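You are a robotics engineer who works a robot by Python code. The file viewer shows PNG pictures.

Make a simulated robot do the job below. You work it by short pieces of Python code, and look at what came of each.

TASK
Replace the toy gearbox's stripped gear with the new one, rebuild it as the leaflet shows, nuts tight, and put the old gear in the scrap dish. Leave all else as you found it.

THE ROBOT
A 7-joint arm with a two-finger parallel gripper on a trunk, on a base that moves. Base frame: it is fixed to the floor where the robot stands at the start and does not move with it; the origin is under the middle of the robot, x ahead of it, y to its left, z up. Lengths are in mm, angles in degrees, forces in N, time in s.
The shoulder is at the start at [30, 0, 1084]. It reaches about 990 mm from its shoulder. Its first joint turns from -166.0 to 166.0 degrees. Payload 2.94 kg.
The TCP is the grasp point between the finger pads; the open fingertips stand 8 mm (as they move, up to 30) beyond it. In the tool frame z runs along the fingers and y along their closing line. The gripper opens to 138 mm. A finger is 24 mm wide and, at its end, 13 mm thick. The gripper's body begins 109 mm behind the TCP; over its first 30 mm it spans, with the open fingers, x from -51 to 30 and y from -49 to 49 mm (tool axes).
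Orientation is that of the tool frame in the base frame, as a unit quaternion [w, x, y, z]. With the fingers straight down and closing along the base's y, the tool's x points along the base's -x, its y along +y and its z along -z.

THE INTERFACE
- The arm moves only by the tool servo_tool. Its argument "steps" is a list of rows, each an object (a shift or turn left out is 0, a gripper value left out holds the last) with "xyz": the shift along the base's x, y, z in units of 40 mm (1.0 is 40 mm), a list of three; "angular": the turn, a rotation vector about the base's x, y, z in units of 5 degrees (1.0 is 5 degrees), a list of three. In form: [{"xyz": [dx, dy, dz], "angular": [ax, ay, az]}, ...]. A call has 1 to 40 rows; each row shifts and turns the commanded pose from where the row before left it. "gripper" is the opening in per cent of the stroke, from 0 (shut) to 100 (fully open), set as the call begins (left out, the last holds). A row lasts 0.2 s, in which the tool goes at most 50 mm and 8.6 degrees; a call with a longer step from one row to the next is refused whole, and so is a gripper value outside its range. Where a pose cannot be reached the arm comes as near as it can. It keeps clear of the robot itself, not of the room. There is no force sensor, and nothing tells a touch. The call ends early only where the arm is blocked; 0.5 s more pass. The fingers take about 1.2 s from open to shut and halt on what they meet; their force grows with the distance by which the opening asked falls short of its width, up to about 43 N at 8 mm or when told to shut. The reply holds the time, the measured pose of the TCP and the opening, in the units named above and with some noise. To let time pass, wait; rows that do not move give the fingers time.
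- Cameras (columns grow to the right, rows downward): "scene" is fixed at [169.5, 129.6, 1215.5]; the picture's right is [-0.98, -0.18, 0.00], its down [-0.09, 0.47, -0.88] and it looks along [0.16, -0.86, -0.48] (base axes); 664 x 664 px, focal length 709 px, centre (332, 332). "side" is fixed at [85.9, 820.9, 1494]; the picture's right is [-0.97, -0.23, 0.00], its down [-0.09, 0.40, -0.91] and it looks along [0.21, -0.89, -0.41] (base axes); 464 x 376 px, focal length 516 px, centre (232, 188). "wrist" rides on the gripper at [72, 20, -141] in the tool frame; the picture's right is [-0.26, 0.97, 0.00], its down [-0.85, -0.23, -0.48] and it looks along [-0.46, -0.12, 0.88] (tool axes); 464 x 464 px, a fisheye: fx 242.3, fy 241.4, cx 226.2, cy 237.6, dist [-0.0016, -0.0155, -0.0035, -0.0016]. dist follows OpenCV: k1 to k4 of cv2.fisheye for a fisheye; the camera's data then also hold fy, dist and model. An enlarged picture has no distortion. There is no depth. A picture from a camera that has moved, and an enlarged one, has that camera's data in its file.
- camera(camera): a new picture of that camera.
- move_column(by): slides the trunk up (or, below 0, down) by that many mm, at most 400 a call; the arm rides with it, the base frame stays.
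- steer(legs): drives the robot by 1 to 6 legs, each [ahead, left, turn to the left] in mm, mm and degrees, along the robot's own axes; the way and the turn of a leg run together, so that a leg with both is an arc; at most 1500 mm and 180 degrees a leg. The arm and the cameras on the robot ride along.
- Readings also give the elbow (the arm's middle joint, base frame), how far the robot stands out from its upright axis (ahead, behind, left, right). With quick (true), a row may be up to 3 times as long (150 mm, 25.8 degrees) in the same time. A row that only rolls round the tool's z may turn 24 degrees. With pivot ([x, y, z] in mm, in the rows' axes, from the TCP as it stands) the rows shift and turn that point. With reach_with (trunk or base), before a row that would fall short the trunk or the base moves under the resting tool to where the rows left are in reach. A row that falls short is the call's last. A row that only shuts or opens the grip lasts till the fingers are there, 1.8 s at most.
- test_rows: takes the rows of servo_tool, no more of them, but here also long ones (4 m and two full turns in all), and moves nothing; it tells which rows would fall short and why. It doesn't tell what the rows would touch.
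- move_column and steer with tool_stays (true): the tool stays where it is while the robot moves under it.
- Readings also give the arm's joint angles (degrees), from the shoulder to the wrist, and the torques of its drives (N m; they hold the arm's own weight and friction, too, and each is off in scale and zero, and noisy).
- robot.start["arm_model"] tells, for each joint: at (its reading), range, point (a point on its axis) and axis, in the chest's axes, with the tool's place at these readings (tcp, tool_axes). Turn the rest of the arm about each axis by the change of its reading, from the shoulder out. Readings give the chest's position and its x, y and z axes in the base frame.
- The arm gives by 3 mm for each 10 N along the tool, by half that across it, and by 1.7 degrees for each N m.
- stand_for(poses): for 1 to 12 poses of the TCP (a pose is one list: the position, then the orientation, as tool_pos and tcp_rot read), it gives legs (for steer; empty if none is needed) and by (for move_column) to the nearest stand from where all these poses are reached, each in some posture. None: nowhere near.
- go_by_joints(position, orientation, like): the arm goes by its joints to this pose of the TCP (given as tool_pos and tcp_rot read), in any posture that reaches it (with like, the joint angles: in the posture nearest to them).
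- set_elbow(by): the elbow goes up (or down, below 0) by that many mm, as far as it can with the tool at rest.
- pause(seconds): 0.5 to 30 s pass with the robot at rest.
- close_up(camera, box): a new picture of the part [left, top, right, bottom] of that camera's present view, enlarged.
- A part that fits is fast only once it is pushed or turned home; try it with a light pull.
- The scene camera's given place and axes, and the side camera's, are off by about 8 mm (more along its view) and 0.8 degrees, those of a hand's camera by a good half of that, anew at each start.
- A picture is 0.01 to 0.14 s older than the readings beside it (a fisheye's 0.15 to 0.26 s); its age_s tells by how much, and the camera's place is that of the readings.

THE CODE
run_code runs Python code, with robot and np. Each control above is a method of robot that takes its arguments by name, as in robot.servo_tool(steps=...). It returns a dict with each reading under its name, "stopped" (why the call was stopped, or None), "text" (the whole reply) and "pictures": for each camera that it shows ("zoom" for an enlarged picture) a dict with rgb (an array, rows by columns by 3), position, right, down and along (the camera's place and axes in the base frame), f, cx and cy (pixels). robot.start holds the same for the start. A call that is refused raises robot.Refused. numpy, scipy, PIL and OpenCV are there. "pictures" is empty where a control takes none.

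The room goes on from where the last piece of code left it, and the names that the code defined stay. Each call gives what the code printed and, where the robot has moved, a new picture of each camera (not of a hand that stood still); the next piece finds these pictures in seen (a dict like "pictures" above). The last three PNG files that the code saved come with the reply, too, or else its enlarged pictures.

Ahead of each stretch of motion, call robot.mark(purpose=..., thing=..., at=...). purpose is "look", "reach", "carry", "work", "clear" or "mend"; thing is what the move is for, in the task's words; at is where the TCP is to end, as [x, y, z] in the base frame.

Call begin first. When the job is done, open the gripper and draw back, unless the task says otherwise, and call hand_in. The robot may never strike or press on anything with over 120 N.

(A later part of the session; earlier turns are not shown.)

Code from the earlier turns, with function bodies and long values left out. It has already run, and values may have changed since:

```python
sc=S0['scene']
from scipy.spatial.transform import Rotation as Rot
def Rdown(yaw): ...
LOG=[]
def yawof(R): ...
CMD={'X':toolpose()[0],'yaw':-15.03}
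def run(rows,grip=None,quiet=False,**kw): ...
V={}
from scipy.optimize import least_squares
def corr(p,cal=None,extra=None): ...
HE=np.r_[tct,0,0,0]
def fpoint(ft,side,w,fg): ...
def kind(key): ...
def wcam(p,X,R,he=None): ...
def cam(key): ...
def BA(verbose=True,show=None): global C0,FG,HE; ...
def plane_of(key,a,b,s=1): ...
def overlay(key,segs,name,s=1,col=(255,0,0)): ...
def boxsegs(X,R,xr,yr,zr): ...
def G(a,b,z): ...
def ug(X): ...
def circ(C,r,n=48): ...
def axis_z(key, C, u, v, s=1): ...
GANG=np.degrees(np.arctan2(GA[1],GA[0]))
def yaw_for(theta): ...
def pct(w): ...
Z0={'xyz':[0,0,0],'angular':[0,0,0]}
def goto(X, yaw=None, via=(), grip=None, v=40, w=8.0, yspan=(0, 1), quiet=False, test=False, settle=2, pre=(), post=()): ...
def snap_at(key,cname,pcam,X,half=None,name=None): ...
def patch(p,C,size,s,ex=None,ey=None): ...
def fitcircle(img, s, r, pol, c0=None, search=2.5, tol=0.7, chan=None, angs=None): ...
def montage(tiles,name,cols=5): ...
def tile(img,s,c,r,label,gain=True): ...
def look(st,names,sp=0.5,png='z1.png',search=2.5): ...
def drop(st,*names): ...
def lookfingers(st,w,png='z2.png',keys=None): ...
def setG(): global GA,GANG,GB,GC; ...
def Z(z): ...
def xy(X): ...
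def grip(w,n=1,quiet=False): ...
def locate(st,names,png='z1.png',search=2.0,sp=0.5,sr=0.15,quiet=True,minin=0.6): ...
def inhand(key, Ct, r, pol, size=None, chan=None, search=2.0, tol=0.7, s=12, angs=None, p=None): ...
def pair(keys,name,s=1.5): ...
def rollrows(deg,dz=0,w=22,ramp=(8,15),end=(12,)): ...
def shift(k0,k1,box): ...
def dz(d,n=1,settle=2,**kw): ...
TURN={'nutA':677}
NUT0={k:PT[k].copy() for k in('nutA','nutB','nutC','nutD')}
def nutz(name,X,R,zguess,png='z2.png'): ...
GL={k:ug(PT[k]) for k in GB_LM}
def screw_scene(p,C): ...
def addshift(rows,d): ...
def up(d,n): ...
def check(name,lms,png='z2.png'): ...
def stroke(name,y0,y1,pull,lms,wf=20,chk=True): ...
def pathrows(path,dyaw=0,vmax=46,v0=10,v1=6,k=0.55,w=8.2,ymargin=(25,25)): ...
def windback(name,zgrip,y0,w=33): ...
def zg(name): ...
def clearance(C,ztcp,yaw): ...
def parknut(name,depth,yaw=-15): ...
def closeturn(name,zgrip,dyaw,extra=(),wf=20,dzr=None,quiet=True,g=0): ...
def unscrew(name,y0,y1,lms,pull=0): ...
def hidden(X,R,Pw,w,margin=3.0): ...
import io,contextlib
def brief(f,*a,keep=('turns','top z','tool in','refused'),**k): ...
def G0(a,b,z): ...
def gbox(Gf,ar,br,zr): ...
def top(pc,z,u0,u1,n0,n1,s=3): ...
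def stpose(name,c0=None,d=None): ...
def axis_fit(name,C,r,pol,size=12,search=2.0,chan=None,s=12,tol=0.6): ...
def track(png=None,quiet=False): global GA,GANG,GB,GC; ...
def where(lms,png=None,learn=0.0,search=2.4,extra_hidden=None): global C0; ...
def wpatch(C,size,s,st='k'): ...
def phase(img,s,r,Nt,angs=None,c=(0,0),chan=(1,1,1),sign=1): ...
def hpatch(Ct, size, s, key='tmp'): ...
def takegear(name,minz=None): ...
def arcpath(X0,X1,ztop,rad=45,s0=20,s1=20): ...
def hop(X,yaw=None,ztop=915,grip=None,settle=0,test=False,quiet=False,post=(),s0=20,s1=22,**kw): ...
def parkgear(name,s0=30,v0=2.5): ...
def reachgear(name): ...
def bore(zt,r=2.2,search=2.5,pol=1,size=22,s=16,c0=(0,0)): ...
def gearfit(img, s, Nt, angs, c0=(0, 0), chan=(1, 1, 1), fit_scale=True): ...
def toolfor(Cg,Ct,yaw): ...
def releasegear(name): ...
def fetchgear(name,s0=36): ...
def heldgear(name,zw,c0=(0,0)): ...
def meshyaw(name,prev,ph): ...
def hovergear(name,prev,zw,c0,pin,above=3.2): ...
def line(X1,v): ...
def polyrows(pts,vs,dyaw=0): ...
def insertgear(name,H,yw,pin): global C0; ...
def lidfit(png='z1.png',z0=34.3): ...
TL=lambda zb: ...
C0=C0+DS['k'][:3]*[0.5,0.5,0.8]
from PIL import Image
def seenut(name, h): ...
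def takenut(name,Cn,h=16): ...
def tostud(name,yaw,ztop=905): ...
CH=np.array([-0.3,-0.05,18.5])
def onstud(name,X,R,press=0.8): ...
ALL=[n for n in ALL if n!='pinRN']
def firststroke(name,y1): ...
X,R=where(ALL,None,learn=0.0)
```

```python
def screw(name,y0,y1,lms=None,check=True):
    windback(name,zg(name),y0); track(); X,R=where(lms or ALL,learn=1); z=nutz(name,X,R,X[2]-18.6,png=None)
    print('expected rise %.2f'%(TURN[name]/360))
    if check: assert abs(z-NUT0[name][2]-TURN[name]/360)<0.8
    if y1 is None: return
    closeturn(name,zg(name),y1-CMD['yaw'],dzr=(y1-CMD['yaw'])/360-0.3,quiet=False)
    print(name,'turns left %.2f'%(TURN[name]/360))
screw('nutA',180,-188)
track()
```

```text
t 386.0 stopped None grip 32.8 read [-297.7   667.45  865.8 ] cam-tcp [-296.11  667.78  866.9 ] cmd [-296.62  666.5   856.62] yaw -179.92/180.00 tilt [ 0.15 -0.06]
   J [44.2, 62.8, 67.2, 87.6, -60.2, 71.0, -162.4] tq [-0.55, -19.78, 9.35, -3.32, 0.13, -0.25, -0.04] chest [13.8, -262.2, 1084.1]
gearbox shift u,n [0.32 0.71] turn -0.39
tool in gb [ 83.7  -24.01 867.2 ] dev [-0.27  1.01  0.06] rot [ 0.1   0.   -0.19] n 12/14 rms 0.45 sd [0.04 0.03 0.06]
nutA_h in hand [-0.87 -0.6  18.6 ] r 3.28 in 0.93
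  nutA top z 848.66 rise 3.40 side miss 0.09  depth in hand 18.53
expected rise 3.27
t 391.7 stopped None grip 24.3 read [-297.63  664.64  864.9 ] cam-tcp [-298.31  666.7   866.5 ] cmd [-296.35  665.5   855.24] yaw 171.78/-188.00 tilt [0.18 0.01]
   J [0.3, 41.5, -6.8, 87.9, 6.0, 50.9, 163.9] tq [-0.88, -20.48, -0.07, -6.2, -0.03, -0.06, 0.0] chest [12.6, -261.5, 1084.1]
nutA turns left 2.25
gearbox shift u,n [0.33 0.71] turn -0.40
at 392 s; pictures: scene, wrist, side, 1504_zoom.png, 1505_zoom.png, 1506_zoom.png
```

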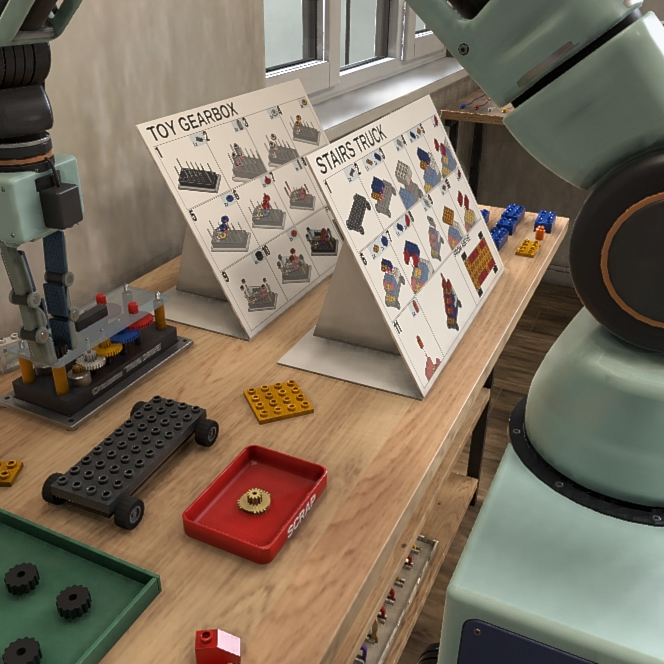

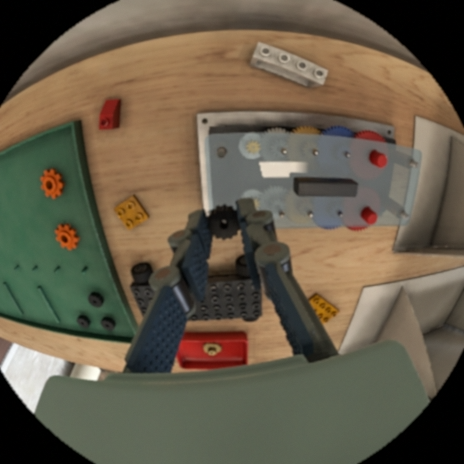

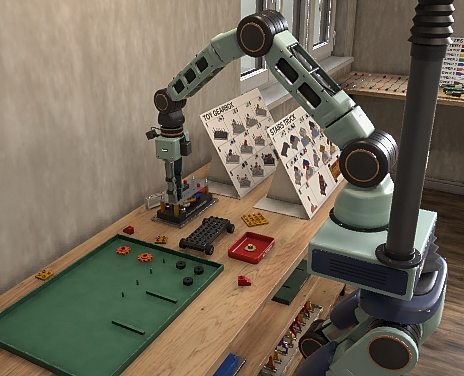

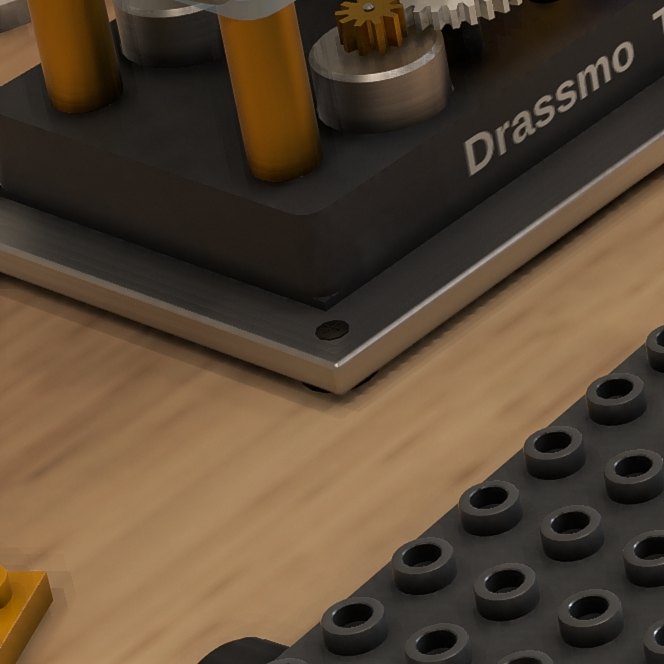

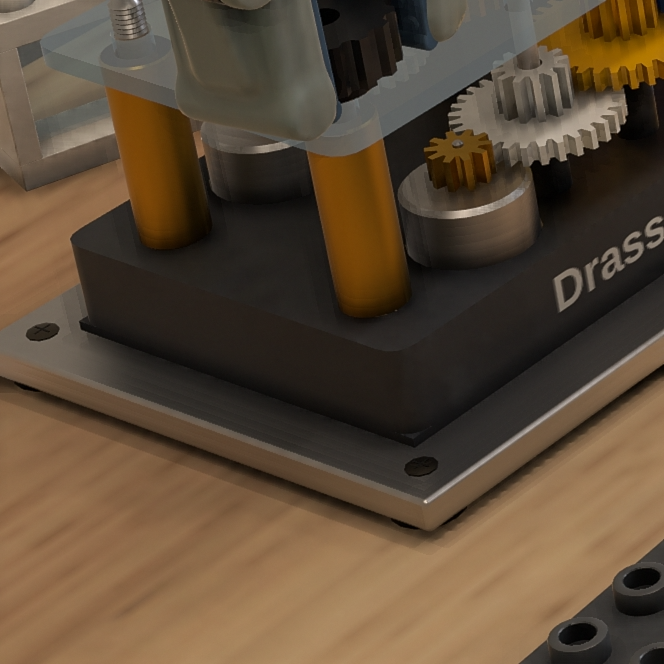

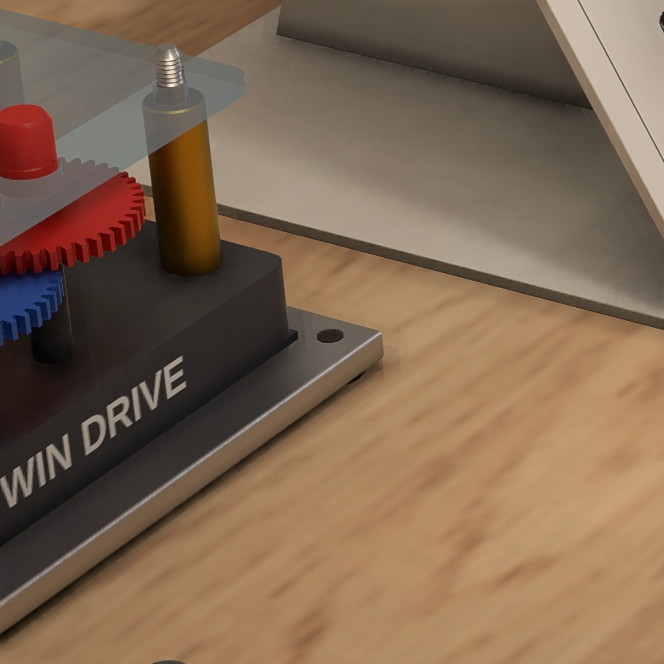

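```python
screw('nutA',180,-188)
screw('nutA',180,None)
snap_at('g','scene',corr(sc),NUT0['nutA'],name='z1.png');
```

```text
t 396.1 stopped None grip 32.8 read [-298.29  665.64  864.6 ] cam-tcp [-297.02  665.88  865.17] cmd [-296.34  665.5   855.54] yaw 179.91/180.00 tilt [ 0.06 -0.18]
   J [44.4, 63.2, 67.7, 87.8, -60.8, 71.3, -161.8] tq [-0.73, -18.95, 9.48, -3.26, 0.03, -0.14, -0.09] chest [13.2, -262.0, 1084.0]
gearbox shift u,n [0.32 0.71] turn -0.39
tool in gb [ 84.2  -24.76 865.49] dev [ 0.25  0.25 -0.62] rot [ 0.06 -0.02 -0.13] n 10/14 rms 0.25 sd [0.04 0.03 0.06]
nutA_h in hand [-0.69  0.11 18.6 ] r 3.31 in 0.88
  nutA top z 847.72 rise 2.45 side miss 0.05  depth in hand 17.77
expected rise 2.25
t 401.6 stopped None grip 24.1 read [-296.87  666.3   864.8 ] cam-tcp [-296.78  666.12  863.52] cmd [-296.59  665.25  854.84] yaw 171.64/-188.00 tilt [ 0.2  -0.09]
   J [0.1, 41.6, -7.0, 88.0, 6.0, 50.7, 164.1] tq [-0.78, -20.18, -0.42, -7.22, 0.07, -0.05, -0.03] chest [13.0, -261.6, 1083.2]
nutA turns left 1.22
t 406.1 stopped None grip 32.8 read [-297.18  666.28  865.  ] cam-tcp [-297.    667.01  863.85] cmd [-296.59  665.25  855.14] yaw 179.74/180.00 tilt [ 0.11 -0.05]
   J [44.0, 62.6, 66.6, 87.8, -59.9, 70.5, -162.2] tq [-1.08, -19.4, 9.34, -3.59, 0.13, -0.2, -0.03] chest [13.1, -261.6, 1083.1]
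gearbox shift u,n [0.35 0.69] turn -0.40
tool in gb [ 83.48 -24.74 864.97] dev [-0.45  0.26 -0.12] rot [ 0.17 -0.12  0.02] n 12/14 rms 0.45 sd [0.04 0.03 0.06]
nutA_h in hand [-0.19 -0.62 18.6 ] r 3.31 in 0.83
  nutA top z 846.67 rise 1.40 side miss 0.03  depth in hand 18.30
expected rise 1.22
at 406 s; pictures: scene, wrist, side, z1.png
```

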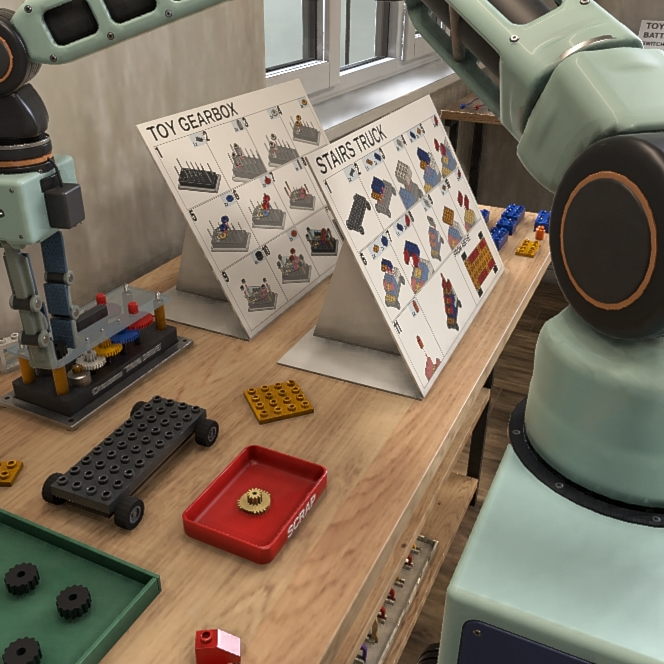

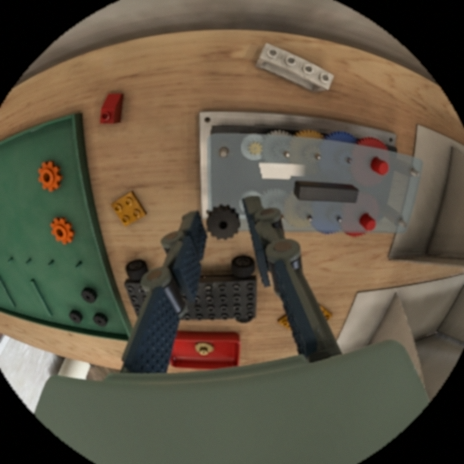

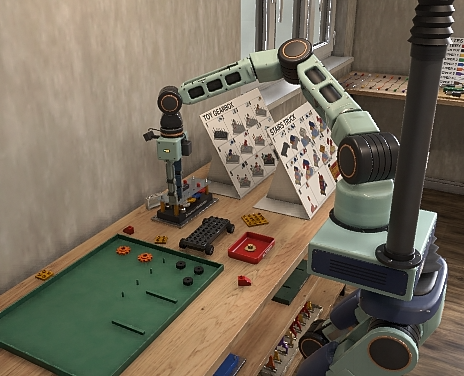

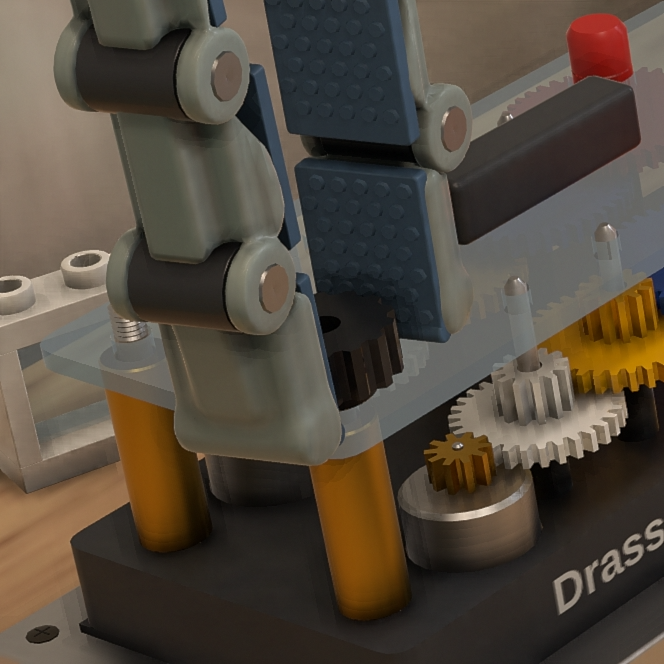

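```python
closeturn('nutA',zg('nutA'),-188-CMD['yaw'],dzr=-1.3,quiet=False)
screw('nutA',30,None)
r=robot.camera(camera='side'); print([k for k in r.keys()])
snap_at('g','scene',corr(sc),NUT0['nutA'],name='z1.png');
```

```text
t 411.5 stopped None grip 24.2 read [-296.47  664.32  862.6 ] cam-tcp [-296.34  667.17  863.65] cmd [-296.12  664.99  853.96] yaw 171.77/-188.00 tilt [ 0.36 -0.25]
   J [-1.4, 41.7, -9.1, 88.3, 7.7, 50.4, 162.7] tq [-1.4, -19.93, 0.81, -5.53, 0.32, -0.18, -0.05] chest [12.8, -261.6, 1083.5]
t 414.8 stopped None grip 33.2 read [-296.2   664.56  862.2 ] cam-tcp [-299.2   665.46  863.34] cmd [-296.12  664.99  854.24] yaw 29.88/30.00 tilt [-0.08  0.11]
   J [32.3, 49.1, 41.9, 87.9, -36.7, 57.4, -25.1] tq [-0.78, -20.51, 5.92, -5.72, 0.0, -0.12, -0.05] chest [13.1, -261.5, 1082.7]
gearbox shift u,n [0.35 0.69] turn -0.38
tool in gb [ 83.09 -25.45 863.06] dev [-0.86 -0.47 -1.01] rot [0.03 0.37 0.23] n 10/13 rms 0.39 sd [0.05 0.03 0.07]
nutA_h in hand [-1.26  0.02 18.6 ] r 3.35 in 0.69
  nutA top z 845.37 rise 0.10 side miss 0.04  depth in hand 17.69
expected rise 0.20
['stopped', 'text', 'taken', 'pictures']
at 415 s; pictures: scene, wrist, side, z1.png
```

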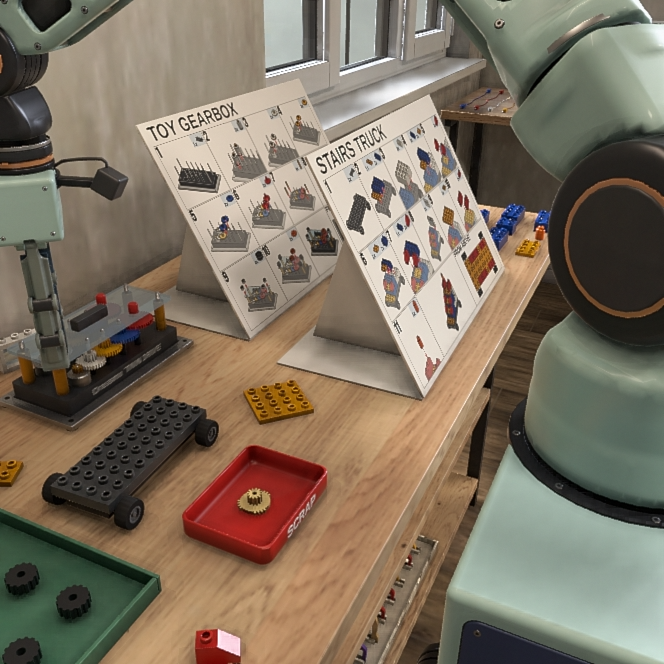

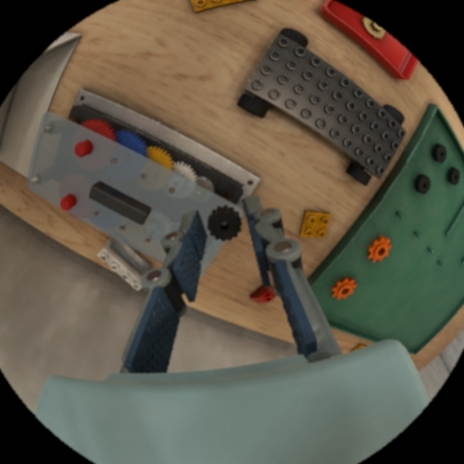

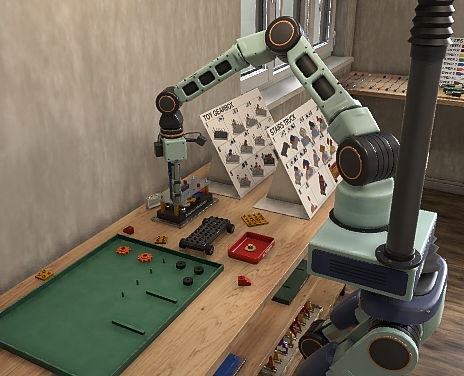

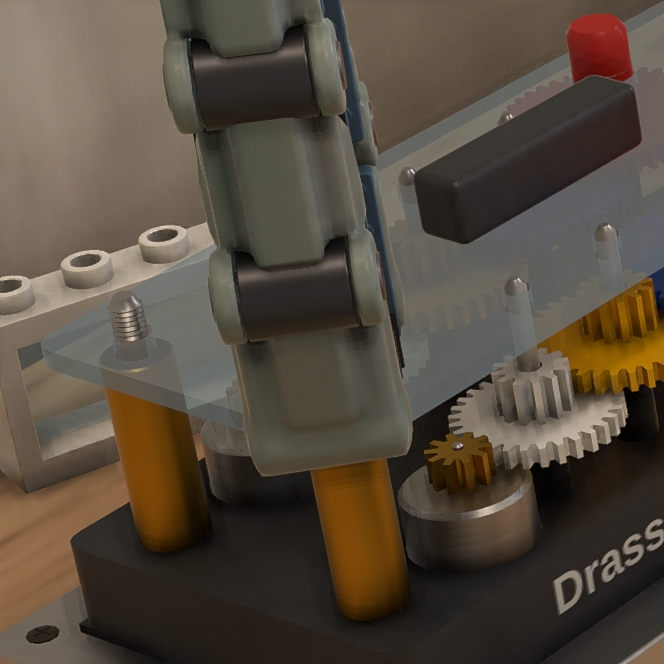

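```python
from scipy.ndimage import map_coordinates
def phase(depth=18.6):
    with contextlib.redirect_stdout(io.StringIO()): C,rr,t=inhand('ph',[0,0,depth],3.25,1,size=36,s=14,search=2.5)
    s=14; img=hpatch(C,32,s).astype(float); g=img.mean(2); c=(g.shape[0]-1)/2
    a=np.radians(np.linspace(180-51.43,180+51.43,240,endpoint=False)); v=0
    for r_ in (11.4,11.6,11.8): v=v+map_coordinates(g,[c+s*r_*np.sin(a),c+s*r_*np.cos(a)],order=1)
    v=v-v.mean(); z=np.sum(-v*np.exp(14j*a)); return np.degrees(np.angle(z))/14,abs(z)/len(a)/3,Image.fromarray(img.astype(np.uint8))
def state():
    g0=GANG
    with contextlib.redirect_stdout(io.StringIO()): track()
    ph,amp,im=phase(); L=LOG[-1]; lag=(yawof(L[3])-CMD['yaw']+180)%360-180
    print('yaw %.0f lag %.2f tq7 %.2f grip %.1f phase %.2f (amp %.0f) box %.2f'%(CMD['yaw'],lag,L[7][6],L[8],ph,amp,GANG-GANG0)); return lag,L[7][6],ph,GANG-GANG0,im
GANG0=GANG
closeturn('nutA',zg('nutA'),-30,extra=[Z0]*2,wf=10,quiet=False)
S=[state()]
for i in range(10):
    with contextlib.redirect_stdout(io.StringIO()): run(rollrows(-14,-0.04,w=7,ramp=(),end=())+[Z0]*2)
    TURN['nutA']-=14; S.append(state()); s=S[-1]
    if abs(s[1])>0.2 or s[0]>0.5 or abs(s[3])>0.15 or abs((s[2]-S[0][2]+12.86)%25.71-12.86)>2: break
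montage([s[4] for s in S],'z2.png'); print(TURN['nutA'])
```

```text
t 417.0 stopped None grip 24.2 read [-296.33  665.22  864.5 ] cam-tcp [-297.93  665.04  864.  ] cmd [-295.27  665.44  855.16] yaw 0.02/0.00 tilt [0.12 0.14]
   J [28.1, 46.4, 34.8, 88.0, -30.2, 54.9, 0.7] tq [-1.09, -19.57, 5.72, -3.93, 0.51, 0.54, 0.0] chest [13.3, -261.8, 1082.7]
yaw 0 lag 0.02 tq7 0.00 grip 24.2 phase -6.68 (amp 22) box 0.01
yaw -14 lag -0.12 tq7 0.01 grip 24.2 phase -7.06 (amp 24) box 0.01
yaw -28 lag 0.25 tq7 0.02 grip 24.2 phase -7.41 (amp 23) box 0.01
yaw -42 lag 0.08 tq7 0.09 grip 24.1 phase -7.78 (amp 24) box 0.01
yaw -56 lag -0.04 tq7 0.04 grip 24.1 phase -8.11 (amp 25) box 0.00
yaw -70 lag 0.03 tq7 -0.03 grip 24.1 phase -8.51 (amp 26) box 0.01
yaw -84 lag 0.09 tq7 0.11 grip 24.1 phase -8.55 (amp 23) box 0.00
yaw -98 lag 0.00 tq7 0.12 grip 24.1 phase -9.01 (amp 21) box 0.01
-55.000000000000114
at 424 s; pictures: scene, wrist, side
```

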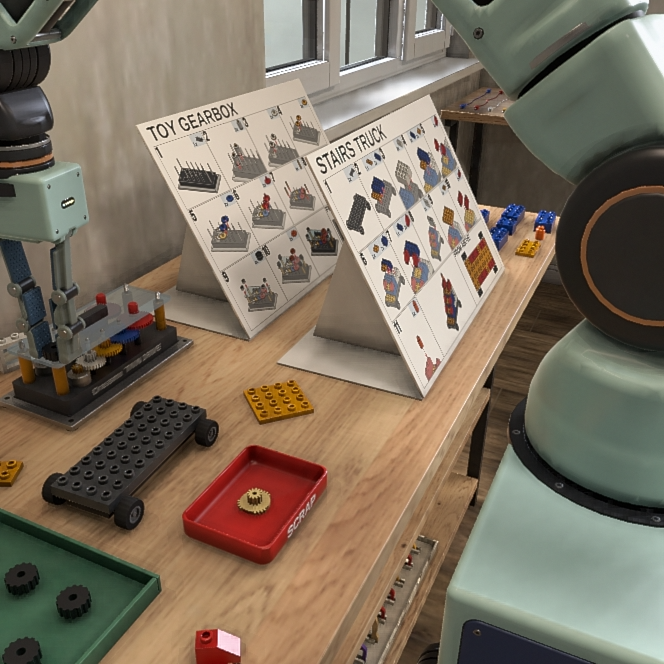

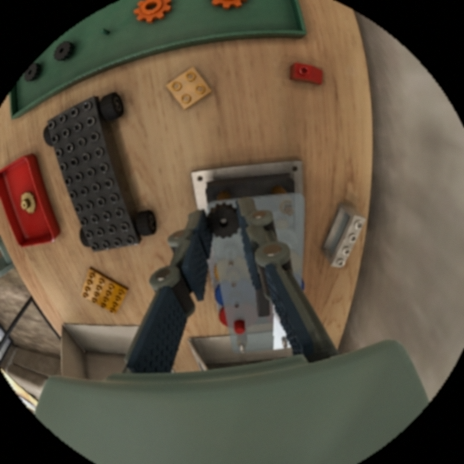

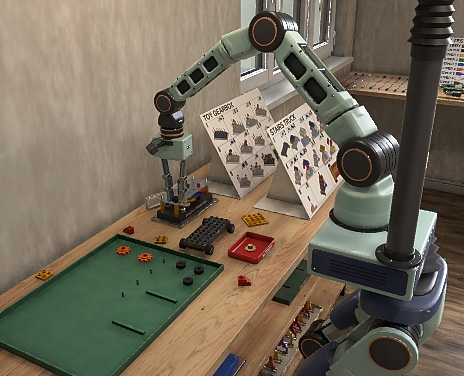

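```python
def step(name,deg):
    with contextlib.redirect_stdout(io.StringIO()): run(rollrows(-deg,-deg/360,w=6,ramp=(),end=())+[Z0]*2)
    TURN[name]-=deg; S.append(state()); s=S[-1]; slip=(s[2]-S[-2][2]+12.86)%25.71-12.86
    return abs(s[1])>0.3 or s[0]>0.6 or abs(s[3])>0.15 or abs(slip)>1.5
for i in range(6):
    if step('nutA',12): break
montage([s[4] for s in S[-4:]],'z2.png'); print(TURN['nutA'])
X,R=where(ALL,learn=0); nutz('nutA',X,R,X[2]-18.6,png='z3.png')
snap_at('g','scene',corr(sc),NUT0['nutA'],name='z1.png');
```

```text
yaw -110 lag 0.04 tq7 0.08 grip 24.1 phase -9.79 (amp 22) box 0.00
yaw -122 lag -0.04 tq7 0.12 grip 24.4 phase -10.53 (amp 17) box 0.00
yaw -134 lag 0.03 tq7 0.11 grip 24.4 phase -11.28 (amp 22) box 0.01
yaw -146 lag 0.19 tq7 0.16 grip 24.4 phase -11.56 (amp 23) box -0.00
yaw -158 lag 0.18 tq7 0.16 grip 24.4 phase -12.06 (amp 21) box -0.01
yaw -170 lag 0.46 tq7 0.12 grip 24.4 phase -12.59 (amp 21) box -0.00
-127.00000000000011
tool in gb [ 83.73 -25.52 863.95] dev [-0.18 -0.55  0.44] rot [ 0.29 -0.09  0.91] n 12/13 rms 0.47 sd [0.04 0.02 0.07]
nutA_h in hand [ 0.64  0.03 18.6 ] r 3.32 in 0.74
  nutA top z 845.39 rise 0.12 side miss 0.01  depth in hand 18.56
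at 429 s; pictures: scene, wrist, side, z2.png, z3.png, z1.png
```

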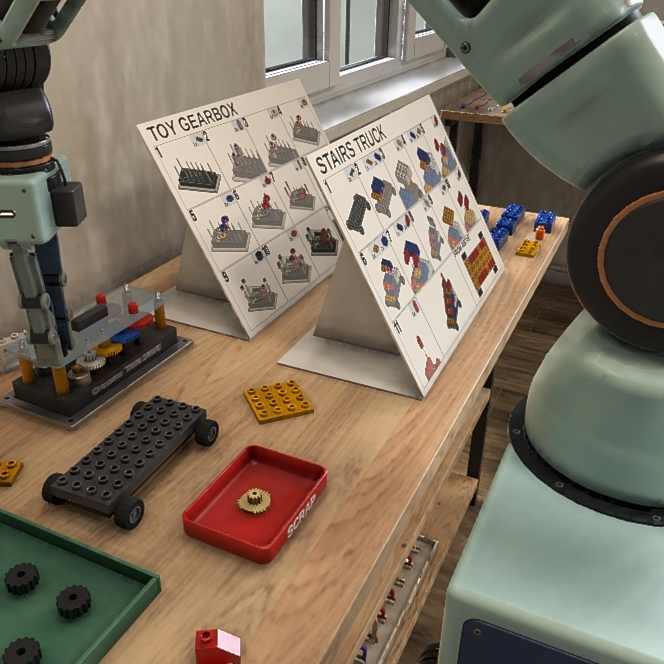

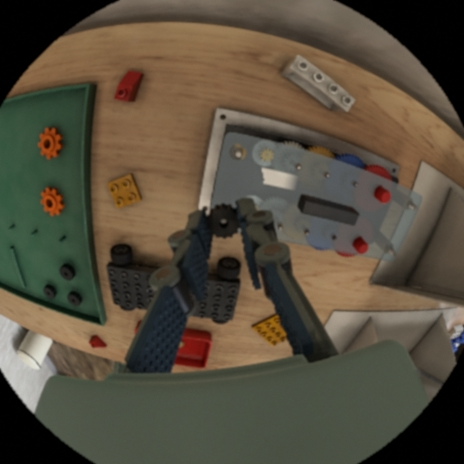

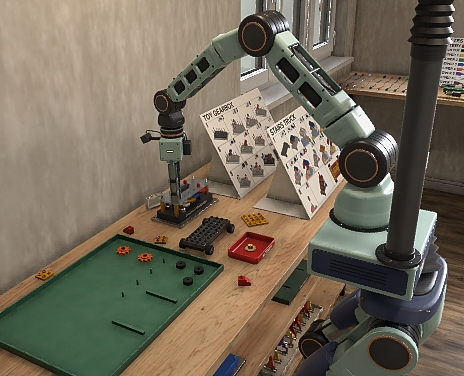

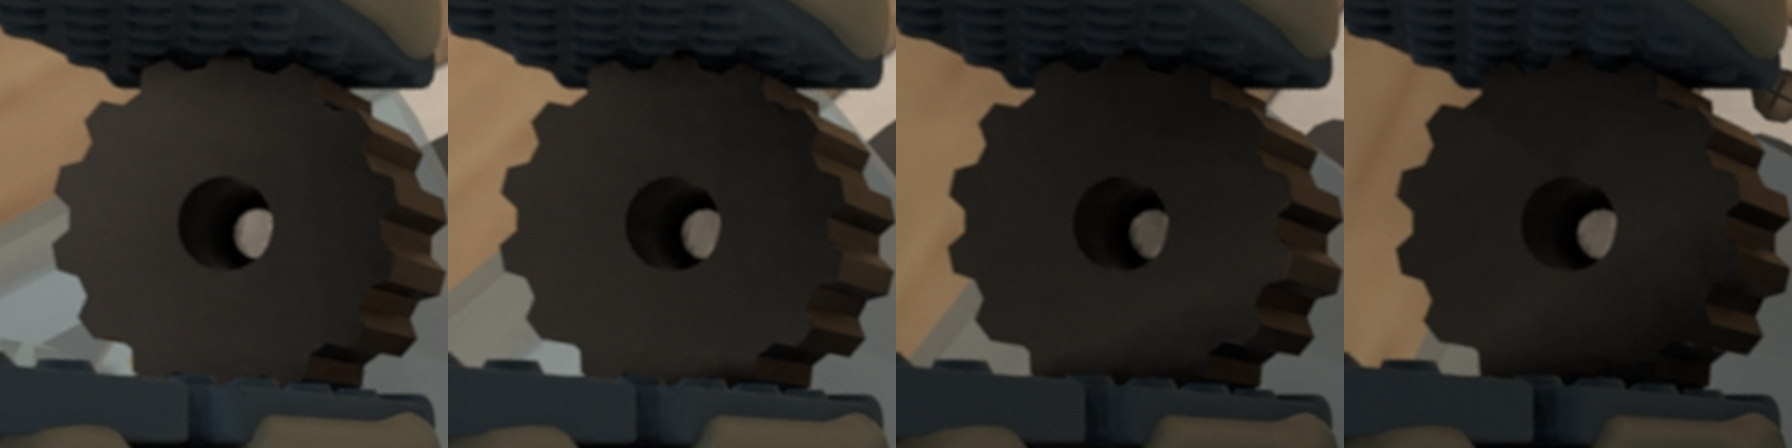

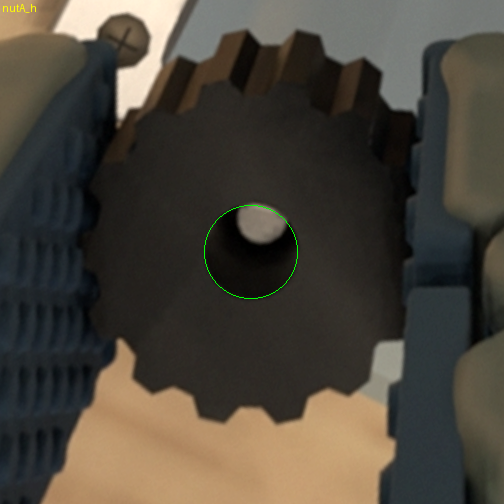

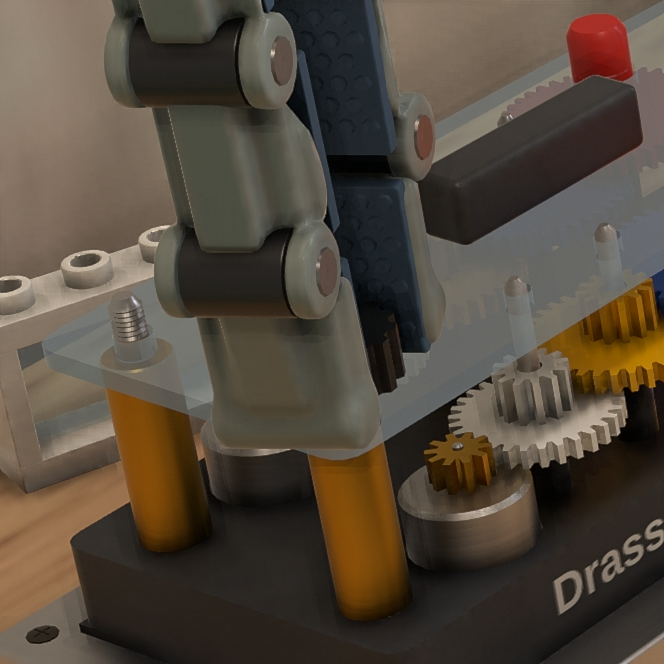

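```python
def tipoff(im,s=14):
    img=np.array(im); c,rr,inl=fitcircle(img,s,3.3,1,search=0.5,tol=0.5)
    g=img.astype(float).mean(2); n=g.shape[0]; cc=(n-1)/2
    # left edge of the bright tip, along several rows
    out=[]
    for dy in np.linspace(-0.2,1.4,9):
        xs=np.linspace(-1.5,2.6,165); v=map_coordinates(g,[np.full_like(xs,cc+dy*s),cc+xs*s],order=1)
        lo,hi=np.percentile(v[:40],50),np.percentile(v,90); k=np.argmax(v>(lo+hi)/2); out.append((dy,xs[k]))
    out=np.array(out); f=least_squares(lambda p: np.hypot(out[:,1]-p[0],out[:,0]-p[1])-1.75,[2.3,0.6]).x
    return f,c
for i,s in enumerate(S):
    f,c=tipoff(s[4]); print(i,f,c,'depth %.2f'%(f[0]/0.4512))
montage([s[4].crop((150,150,300,300)).resize((300,300)) for s in S],'z2.png',5)
print([k for k in V])
```

```text
0 [2.64 0.7 ] [ 0.07 -0.02] depth 5.84
1 [2.63 0.74] [ 0.03 -0.02] depth 5.83
2 [2.58 0.74] [ 0.02 -0.02] depth 5.71
3 [2.56 0.74] [ 0.01 -0.02] depth 5.67
4 [2.56 0.74] [ 0.01 -0.01] depth 5.67
5 [2.53 0.77] [ 0. -0.] depth 5.60
6 [2.5  0.72] [ 0.02 -0.01] depth 5.53
7 [2.5  0.85] [ 0.03 -0.01] depth 5.53
8 [2.5  0.87] [ 0.01 -0.  ] depth 5.53
9 [2.53 0.75] [ 0.06 -0.02] depth 5.60
10 [2.61 0.71] [ 0.05 -0.03] depth 5.79
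11 [2.57 0.53] [ 0.02 -0.  ] depth 5.71
12 [2.55 0.49] [ 0.01 -0.01] depth 5.65
13 [2.47 0.6 ] [0.01 0.01] depth 5.48
['w1', 'sc1', 'sd1', 'w1L', 'w1R', 'w1A', 'w1tray', 'w1new', 'w1leaf', 'w1dish', 'sA', 'sB', 'sH1', 'z2', 'sLeaf', 'w1leaf2', 'w1leaf3', 'w1fl', 'w1fr', 'w2', 'sc2', 'sd2', 'w2a', 'w2b', 'w2c', 'w2leaf', 'w2fl', 'w2fr', 'sH2', 'sH2b', 'w2top', 'w2left', 'w2win', 'zsc', 'zw1', 'zs1', 'zs2', 'w2a_', 'w3a', 'w3b', 'w3c', 'w3leaf', 'w3left', 'w3', 'w3fl', 'w3fr', 'sH3', 'sH3b', 's4full', 's4_nutA', 's4_nutB', 's4_nutD', 's4_sprN', 's4_sprF', 's4_scrB', 's4_scrD', 's4_pinWN', 's4_pinYN', 's4_pinBN', 's4_pinWF', 's4_pinYF', 's4_pinBF', 's4_motN', 's4_motF', 's4f', 's4s', 's4_fm-1', 's4_fm1', 's4_fd-1', 's4_fd1', 's5full', 's5_nutA', 's5_nutB', 's5_nutD', 's5_scrB', 's5_scrD', 's5_pinWN', 's5_pinYN', 's5_pinWF', 's5_pinYF', 's5_pinBF', 's5_sprF', 'sprN0', 'sprN1', 'tmp', 's6full', 's6_scrA', 's6_scrB', 's6new', 's6peg', 's6cor', 's6peg2', 's6pl', 's6side', 's6side2', 'sprN2', 's7full', 's7_nutA', 's7_nutB', 's7_scrB', 's7_scrA', 's7_pinWN', 's7_pinYN', 's7_pinBN', 's7_pinWF', 's7_pinYF', 's7_pinBF', 's7_nutC', 's7_nutD', 'sprF0', 'sprF1', 'sprF2', 's8full', 's8_new', 's9full', 's9_nutB', 's9_nutC', 's9_nutD', 's9_scrB', 's9_scrD', 's9_scrC', 's9_pinWN', 's9_pinYN', 's9_pinBN', 's9_pinWF', 's9_pinYF', 's9_pinBF', 'nutA0', 'nA0', 's10full', 's10_nutB', 's10_nutC', 's10_nutD', 's10_scrB', 's10_scrD', 's10_pinWN', 's10_pinYN', 's10_pinBN', 's10_pinWF', 's10_pinYF', 's10_pinBF', 'nutA1', 'nA1', 's11full', 's11_nutB', 's11_nutC', 's11_nutD', 's11_scrA', 's11_scrB', 's11_scrC', 's11_scrD', 's11_pinWN', 's11_pinYN', 's11_pinBN', 's11_pinWF', 's11_pinYF', 's11_pinBF', 'nutA2', 'nA2', 's12full', 's12_nutB', 's12_nutC', 's12_nutD', 's12_scrB', 's12_scrD', 's12_pinWN', 's12_pinYN',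 's12_pinBN', 's12_pinWF', 's12_pinYF', 's12_pinBF', 'nutA3', 'nA3', 's13full', 's13_nutB', 's13_nutC', 's13_nutD', 's13_scrB', 's13_scrD', 's13_pinWN', 's13_pinYN', 's13_pinBN', 's13_pinWF', 's13_pinYF', 's13_pinBF', 'nA4', 'k12full', 'k12_nutB', 'k12_nutC', 'k12_nutD', 'k12_scrB', 'k12_scrD', 'k12_pinWN', 'k12_pinYN', 'k12_pinBN', 'k12_pinWF', 'k12_pinYF', 'k12_pinBF', 'nutA5', 'nA5', 'nA6', 'k13full', 'k13_nutB', 'k13_nutC', 'k13_nutD', 'k13_scrB', 'k13_scrD', 'k13_pinWN', 'k13_pinYN', 'k13_pinBN', 'k13_pinWF', 'k13_pinYF', 'k13_pinBF', 'nutA_h', 'nA7', 'tr', 'kfull', 'k_nutB', 'k_nutC', 'k_nutD', 'k_scrB', 'k_scrD', 'k_pinWN', 'k_pinYN', 'k_pinBN', 'k_pinWF', 'k_pinYF', 'k_pinBF', 'nutA_p', 'nutA_p2', 't1full', 't1_top3', 't1_top4', 't1_top1', 't1_top2', 't1_scrA', 't1_scrB', 'k_scrA', 'nutB_h', 'leafk', 'nutB_p', 'nutB_p2', 'nutC_h', 'k_scrC', 'nutC_p', 'nutC_p2', 'leafref', 'nutD_h', 'nutD_p', 'nutD_p2', 'rails', 'rails_s', 'k_motN', 'k_motF', 'lid0a', 'lid0b', 'lid0c', 'lid0s', 'lid1a', 'lid1b', 'lid1c', 'lid1s', 'lid2b', 'lid3b', 'g1', 'g2', 'hov', 'lid4b', 'g3', 'lid5b', 'lid6b', 'lid6s', 'lid7s', 'cur', 'lidrel', 'nutA_g', 'g', 'ph']
at 429 s; pictures: z2.png
```

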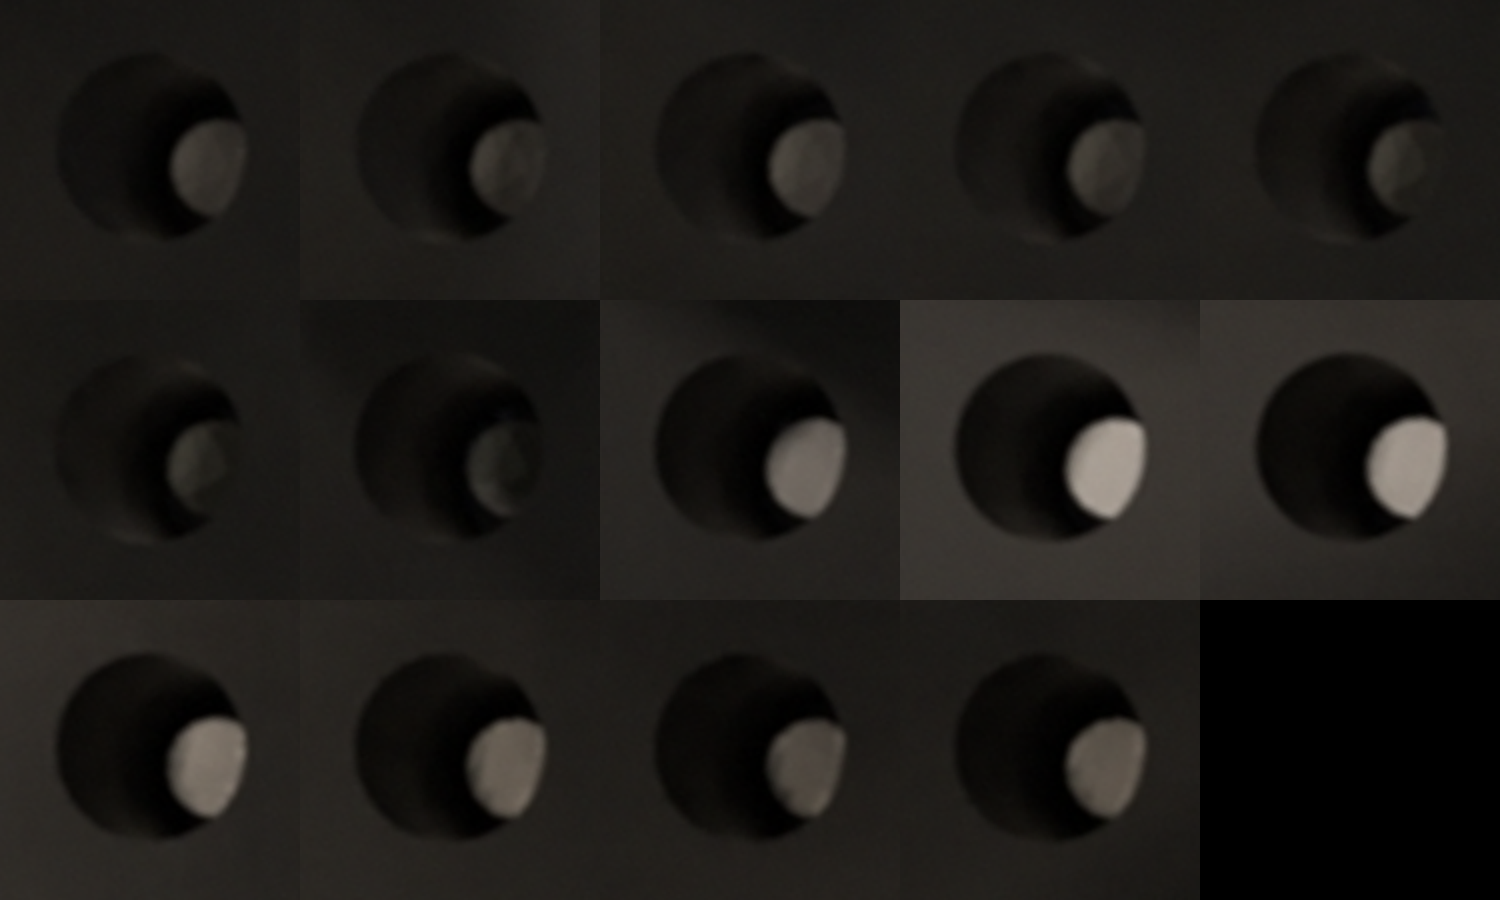

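```python
def tip_from(p,depth=18.6):
    I=Rot.identity(); O=np.zeros(3)
    with contextlib.redirect_stdout(io.StringIO()): C,rr,t=inhand('x',[0,0,depth],3.25,1,size=36,s=14,search=2.5,p=p)
    img=patch(wcam(p,O,I),C,32,14,np.array([1.,0,0]),np.array([0,1.,0])); im=Image.fromarray(img.astype(np.uint8)); f,c=tipoff(im)
    sl=(HE[0]-C[0])/(C[2]-HE[2]); print(C,'r %.2f'%rr,f,'depth %.2f'%(f[0]/sl)); return im
ims=[tip_from(V[k]) for k in ['nutA0','nutA1','nutA2','nutA_h']]
montage(ims,'z2.png',4)
for L in LOG:
    if 40<L[0]<110: print(L[0],'%.0f'%L[5],L[7][6],L[8],end=' | ')
```

```text
[ 0.31  0.06 18.6 ] r 3.32 [2.53 0.7 ] depth 5.53
[ 0.25  0.05 18.6 ] r 3.31 [2.74 0.51] depth 5.99
[ 0.33  0.05 18.6 ] r 3.29 [3.02 0.99] depth 6.62
[ 0.63  0.03 18.6 ] r 3.32 [2.46 0.67] depth 5.42
42.0 140 -0.11 24.3 | 45.9 -185 -0.06 33.3 | 50.5 170 -0.13 24.5 | 51.4 170 -0.04 24.5 | 60.3 170 -0.1 24.2 | 61.2 170 0.01 24.2 | 70.5 170 -0.01 24.4 | 80.4 170 0.01 24.4 | 86.6 -15 -0.01 24.4 | 87.6 -15 -0.03 33.1 | 93.3 -185 -0.03 32.8 | 102.9 -188 -0.07 33.1 |
at 429 s; pictures: z2.png
```

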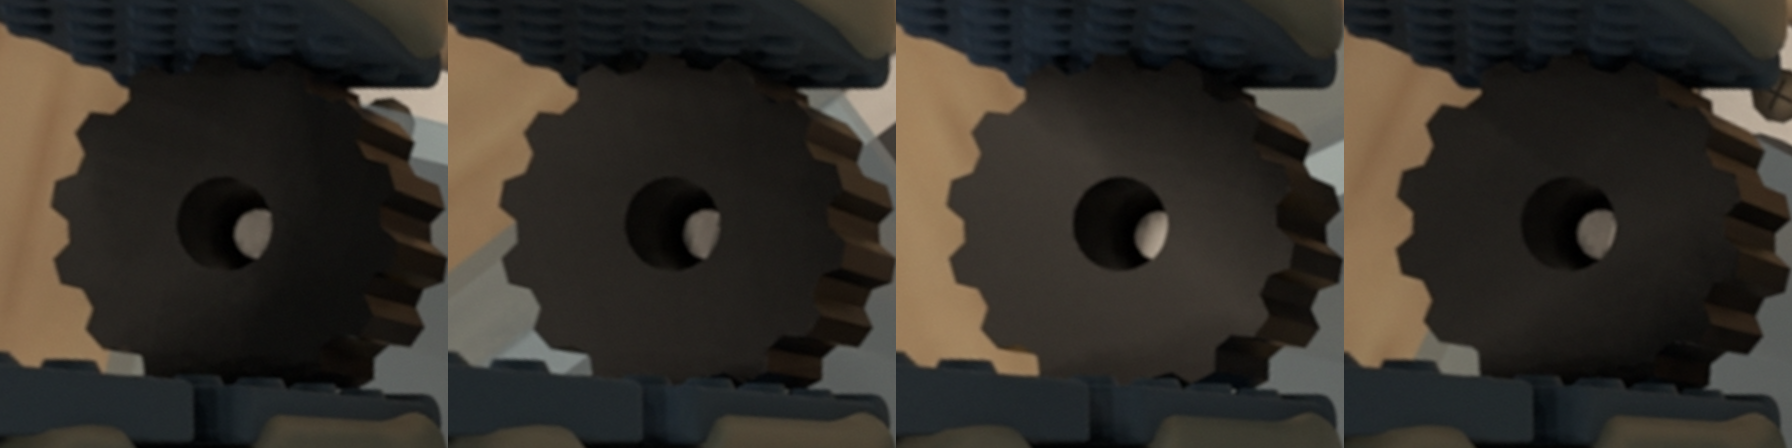

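```python
for i in range(2):
    if step('nutA',9): break
print(TURN['nutA'],LOG[-1][6],LOG[-1][7]); print(tipoff(S[-1][4]))
montage([s[4] for s in S[-3:]],'z2.png')
```

```text
yaw -179 lag 0.29 tq7 0.16 grip 24.4 phase 12.28 (amp 22) box -0.00
yaw -188 lag 0.45 tq7 0.15 grip 24.4 phase 11.71 (amp 19) box 0.00
-145.0000000000001 [-0.8, 41.9, -8.4, 87.8, 7.1, 51.1, 162.6] [-1.41, -20.51, 1.69, -6.83, 0.84, -0.07, 0.15]
(array([2.42, 0.71]), array([ 0.02, -0.  ]))
at 431 s; pictures: scene, wrist, side, z2.png
```

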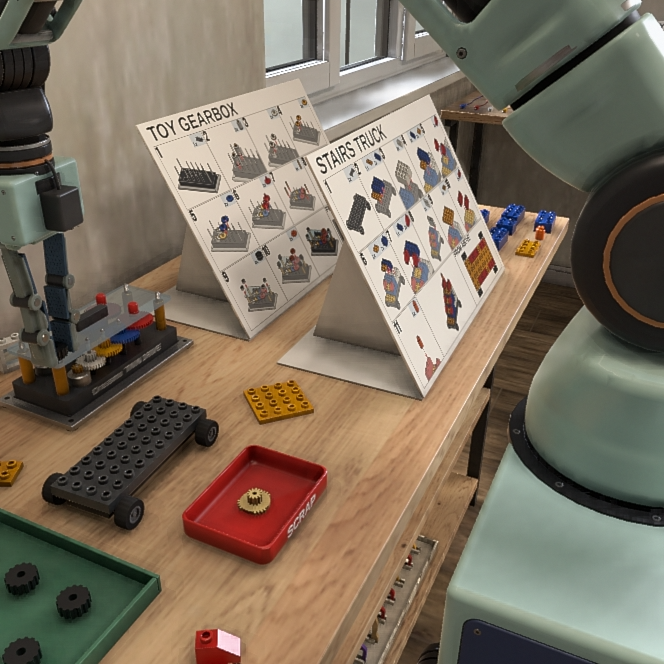

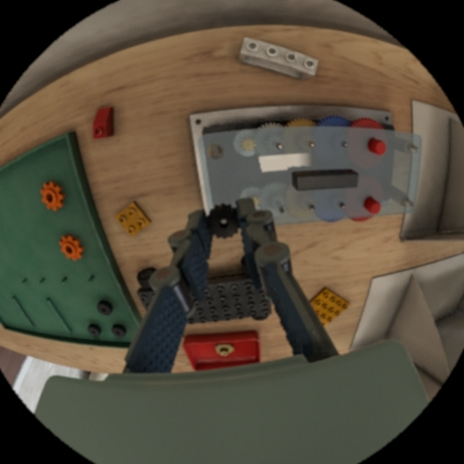

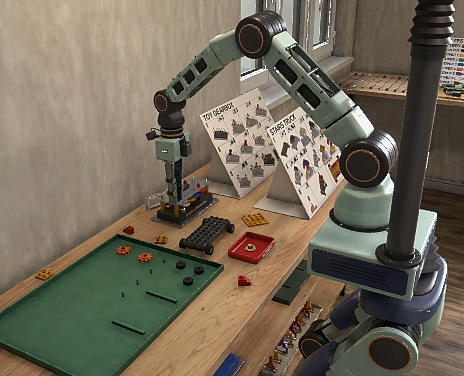

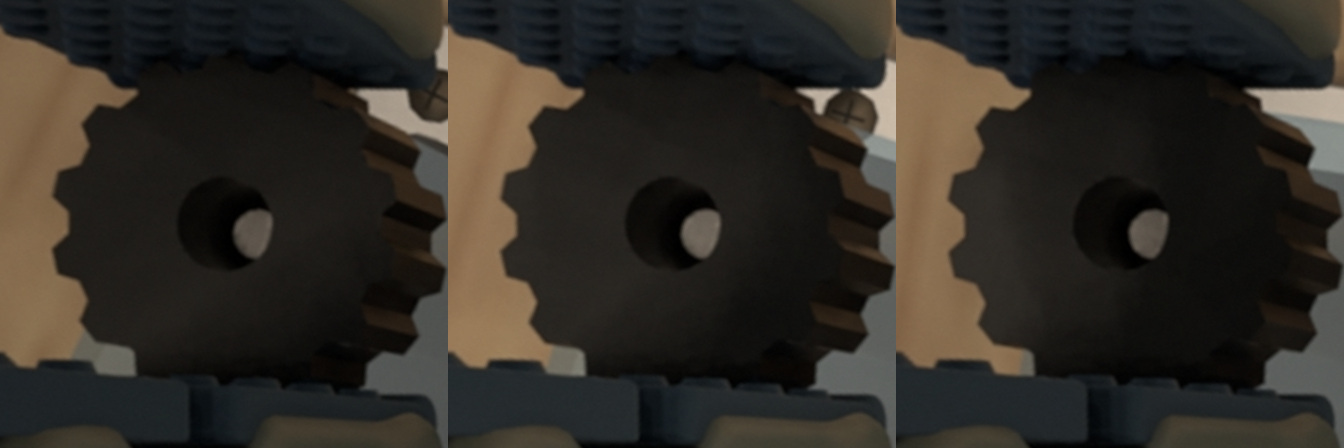

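```python
TURN['nutA']=-60
ph0=S[-1][2]+0; y_prev=CMD['yaw']
screw('nutA',-85,None)
ph,amp,im=phase(); print('phase open',ph,'expected if no spring-back',(ph0+(-85-y_prev)+12.86)%25.71-12.86, 'or',(ph0-(-85-y_prev)+12.86)%25.71-12.86); print(tipoff(im))
closeturn('nutA',zg('nutA'),-10,extra=[Z0]*2,wf=6,quiet=False); S=[state()]
for i in range(4):
    if step('nutA',12): break
print([tipoff(s[4])[0][0].round(2) for s in S])
montage([s[4] for s in S[-4:]],'z2.png')
```

```text
t 433.0 stopped None grip 32.9 read [-296.59  665.39  862.1 ] cam-tcp [-296.35  664.77  864.28] cmd [-295.22  665.41  854.88] yaw -84.97/-85.00 tilt [ 0.13 -0.08]
   J [15.7, 42.4, 16.0, 88.0, -13.9, 51.4, 74.9] tq [-1.1, -20.21, 2.57, -6.39, 0.11, -0.17, -0.03] chest [13.1, -262.1, 1083.9]
gearbox shift u,n [0.4  0.64] turn -0.39
tool in gb [ 85.02 -24.83 864.3 ] dev [1.07 0.16 0.6 ] rot [-0.17 -0.03 -0.22] n 6/7 rms 0.22 sd [0.05 0.06 0.08]
nutA_h in hand [-0.69 -0.57 18.6 ] r 3.31 in 0.67
  nutA top z 845.26 rise -0.01 side miss 0.04  depth in hand 19.04
expected rise -0.17
phase open 11.392716433609218 expected if no spring-back 11.86517248771382 or 11.545172487713941
(array([2.47, 0.82]), array([-0.,  0.]))
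t 435.1 stopped None grip 24.1 read [-297.04  664.89  864.5 ] cam-tcp [-297.72  665.71  863.31] cmd [-296.29  665.22  854.25] yaw -95.02/-95.00 tilt [ 0.19 -0.16]
   J [14.0, 42.0, 13.3, 88.2, -11.7, 51.0, 83.2] tq [-0.88, -20.16, 2.61, -6.18, 0.26, -0.14, 0.08] chest [13.1, -262.2, 1083.9]
yaw -95 lag -0.02 tq7 0.08 grip 24.1 phase 2.49 (amp 21) box 0.02
yaw -107 lag 0.41 tq7 0.19 grip 24.1 phase -0.39 (amp 19) box 0.03
[np.float64(2.49), np.float64(2.46)]
at 436 s; pictures: scene, wrist, side, z2.png
```

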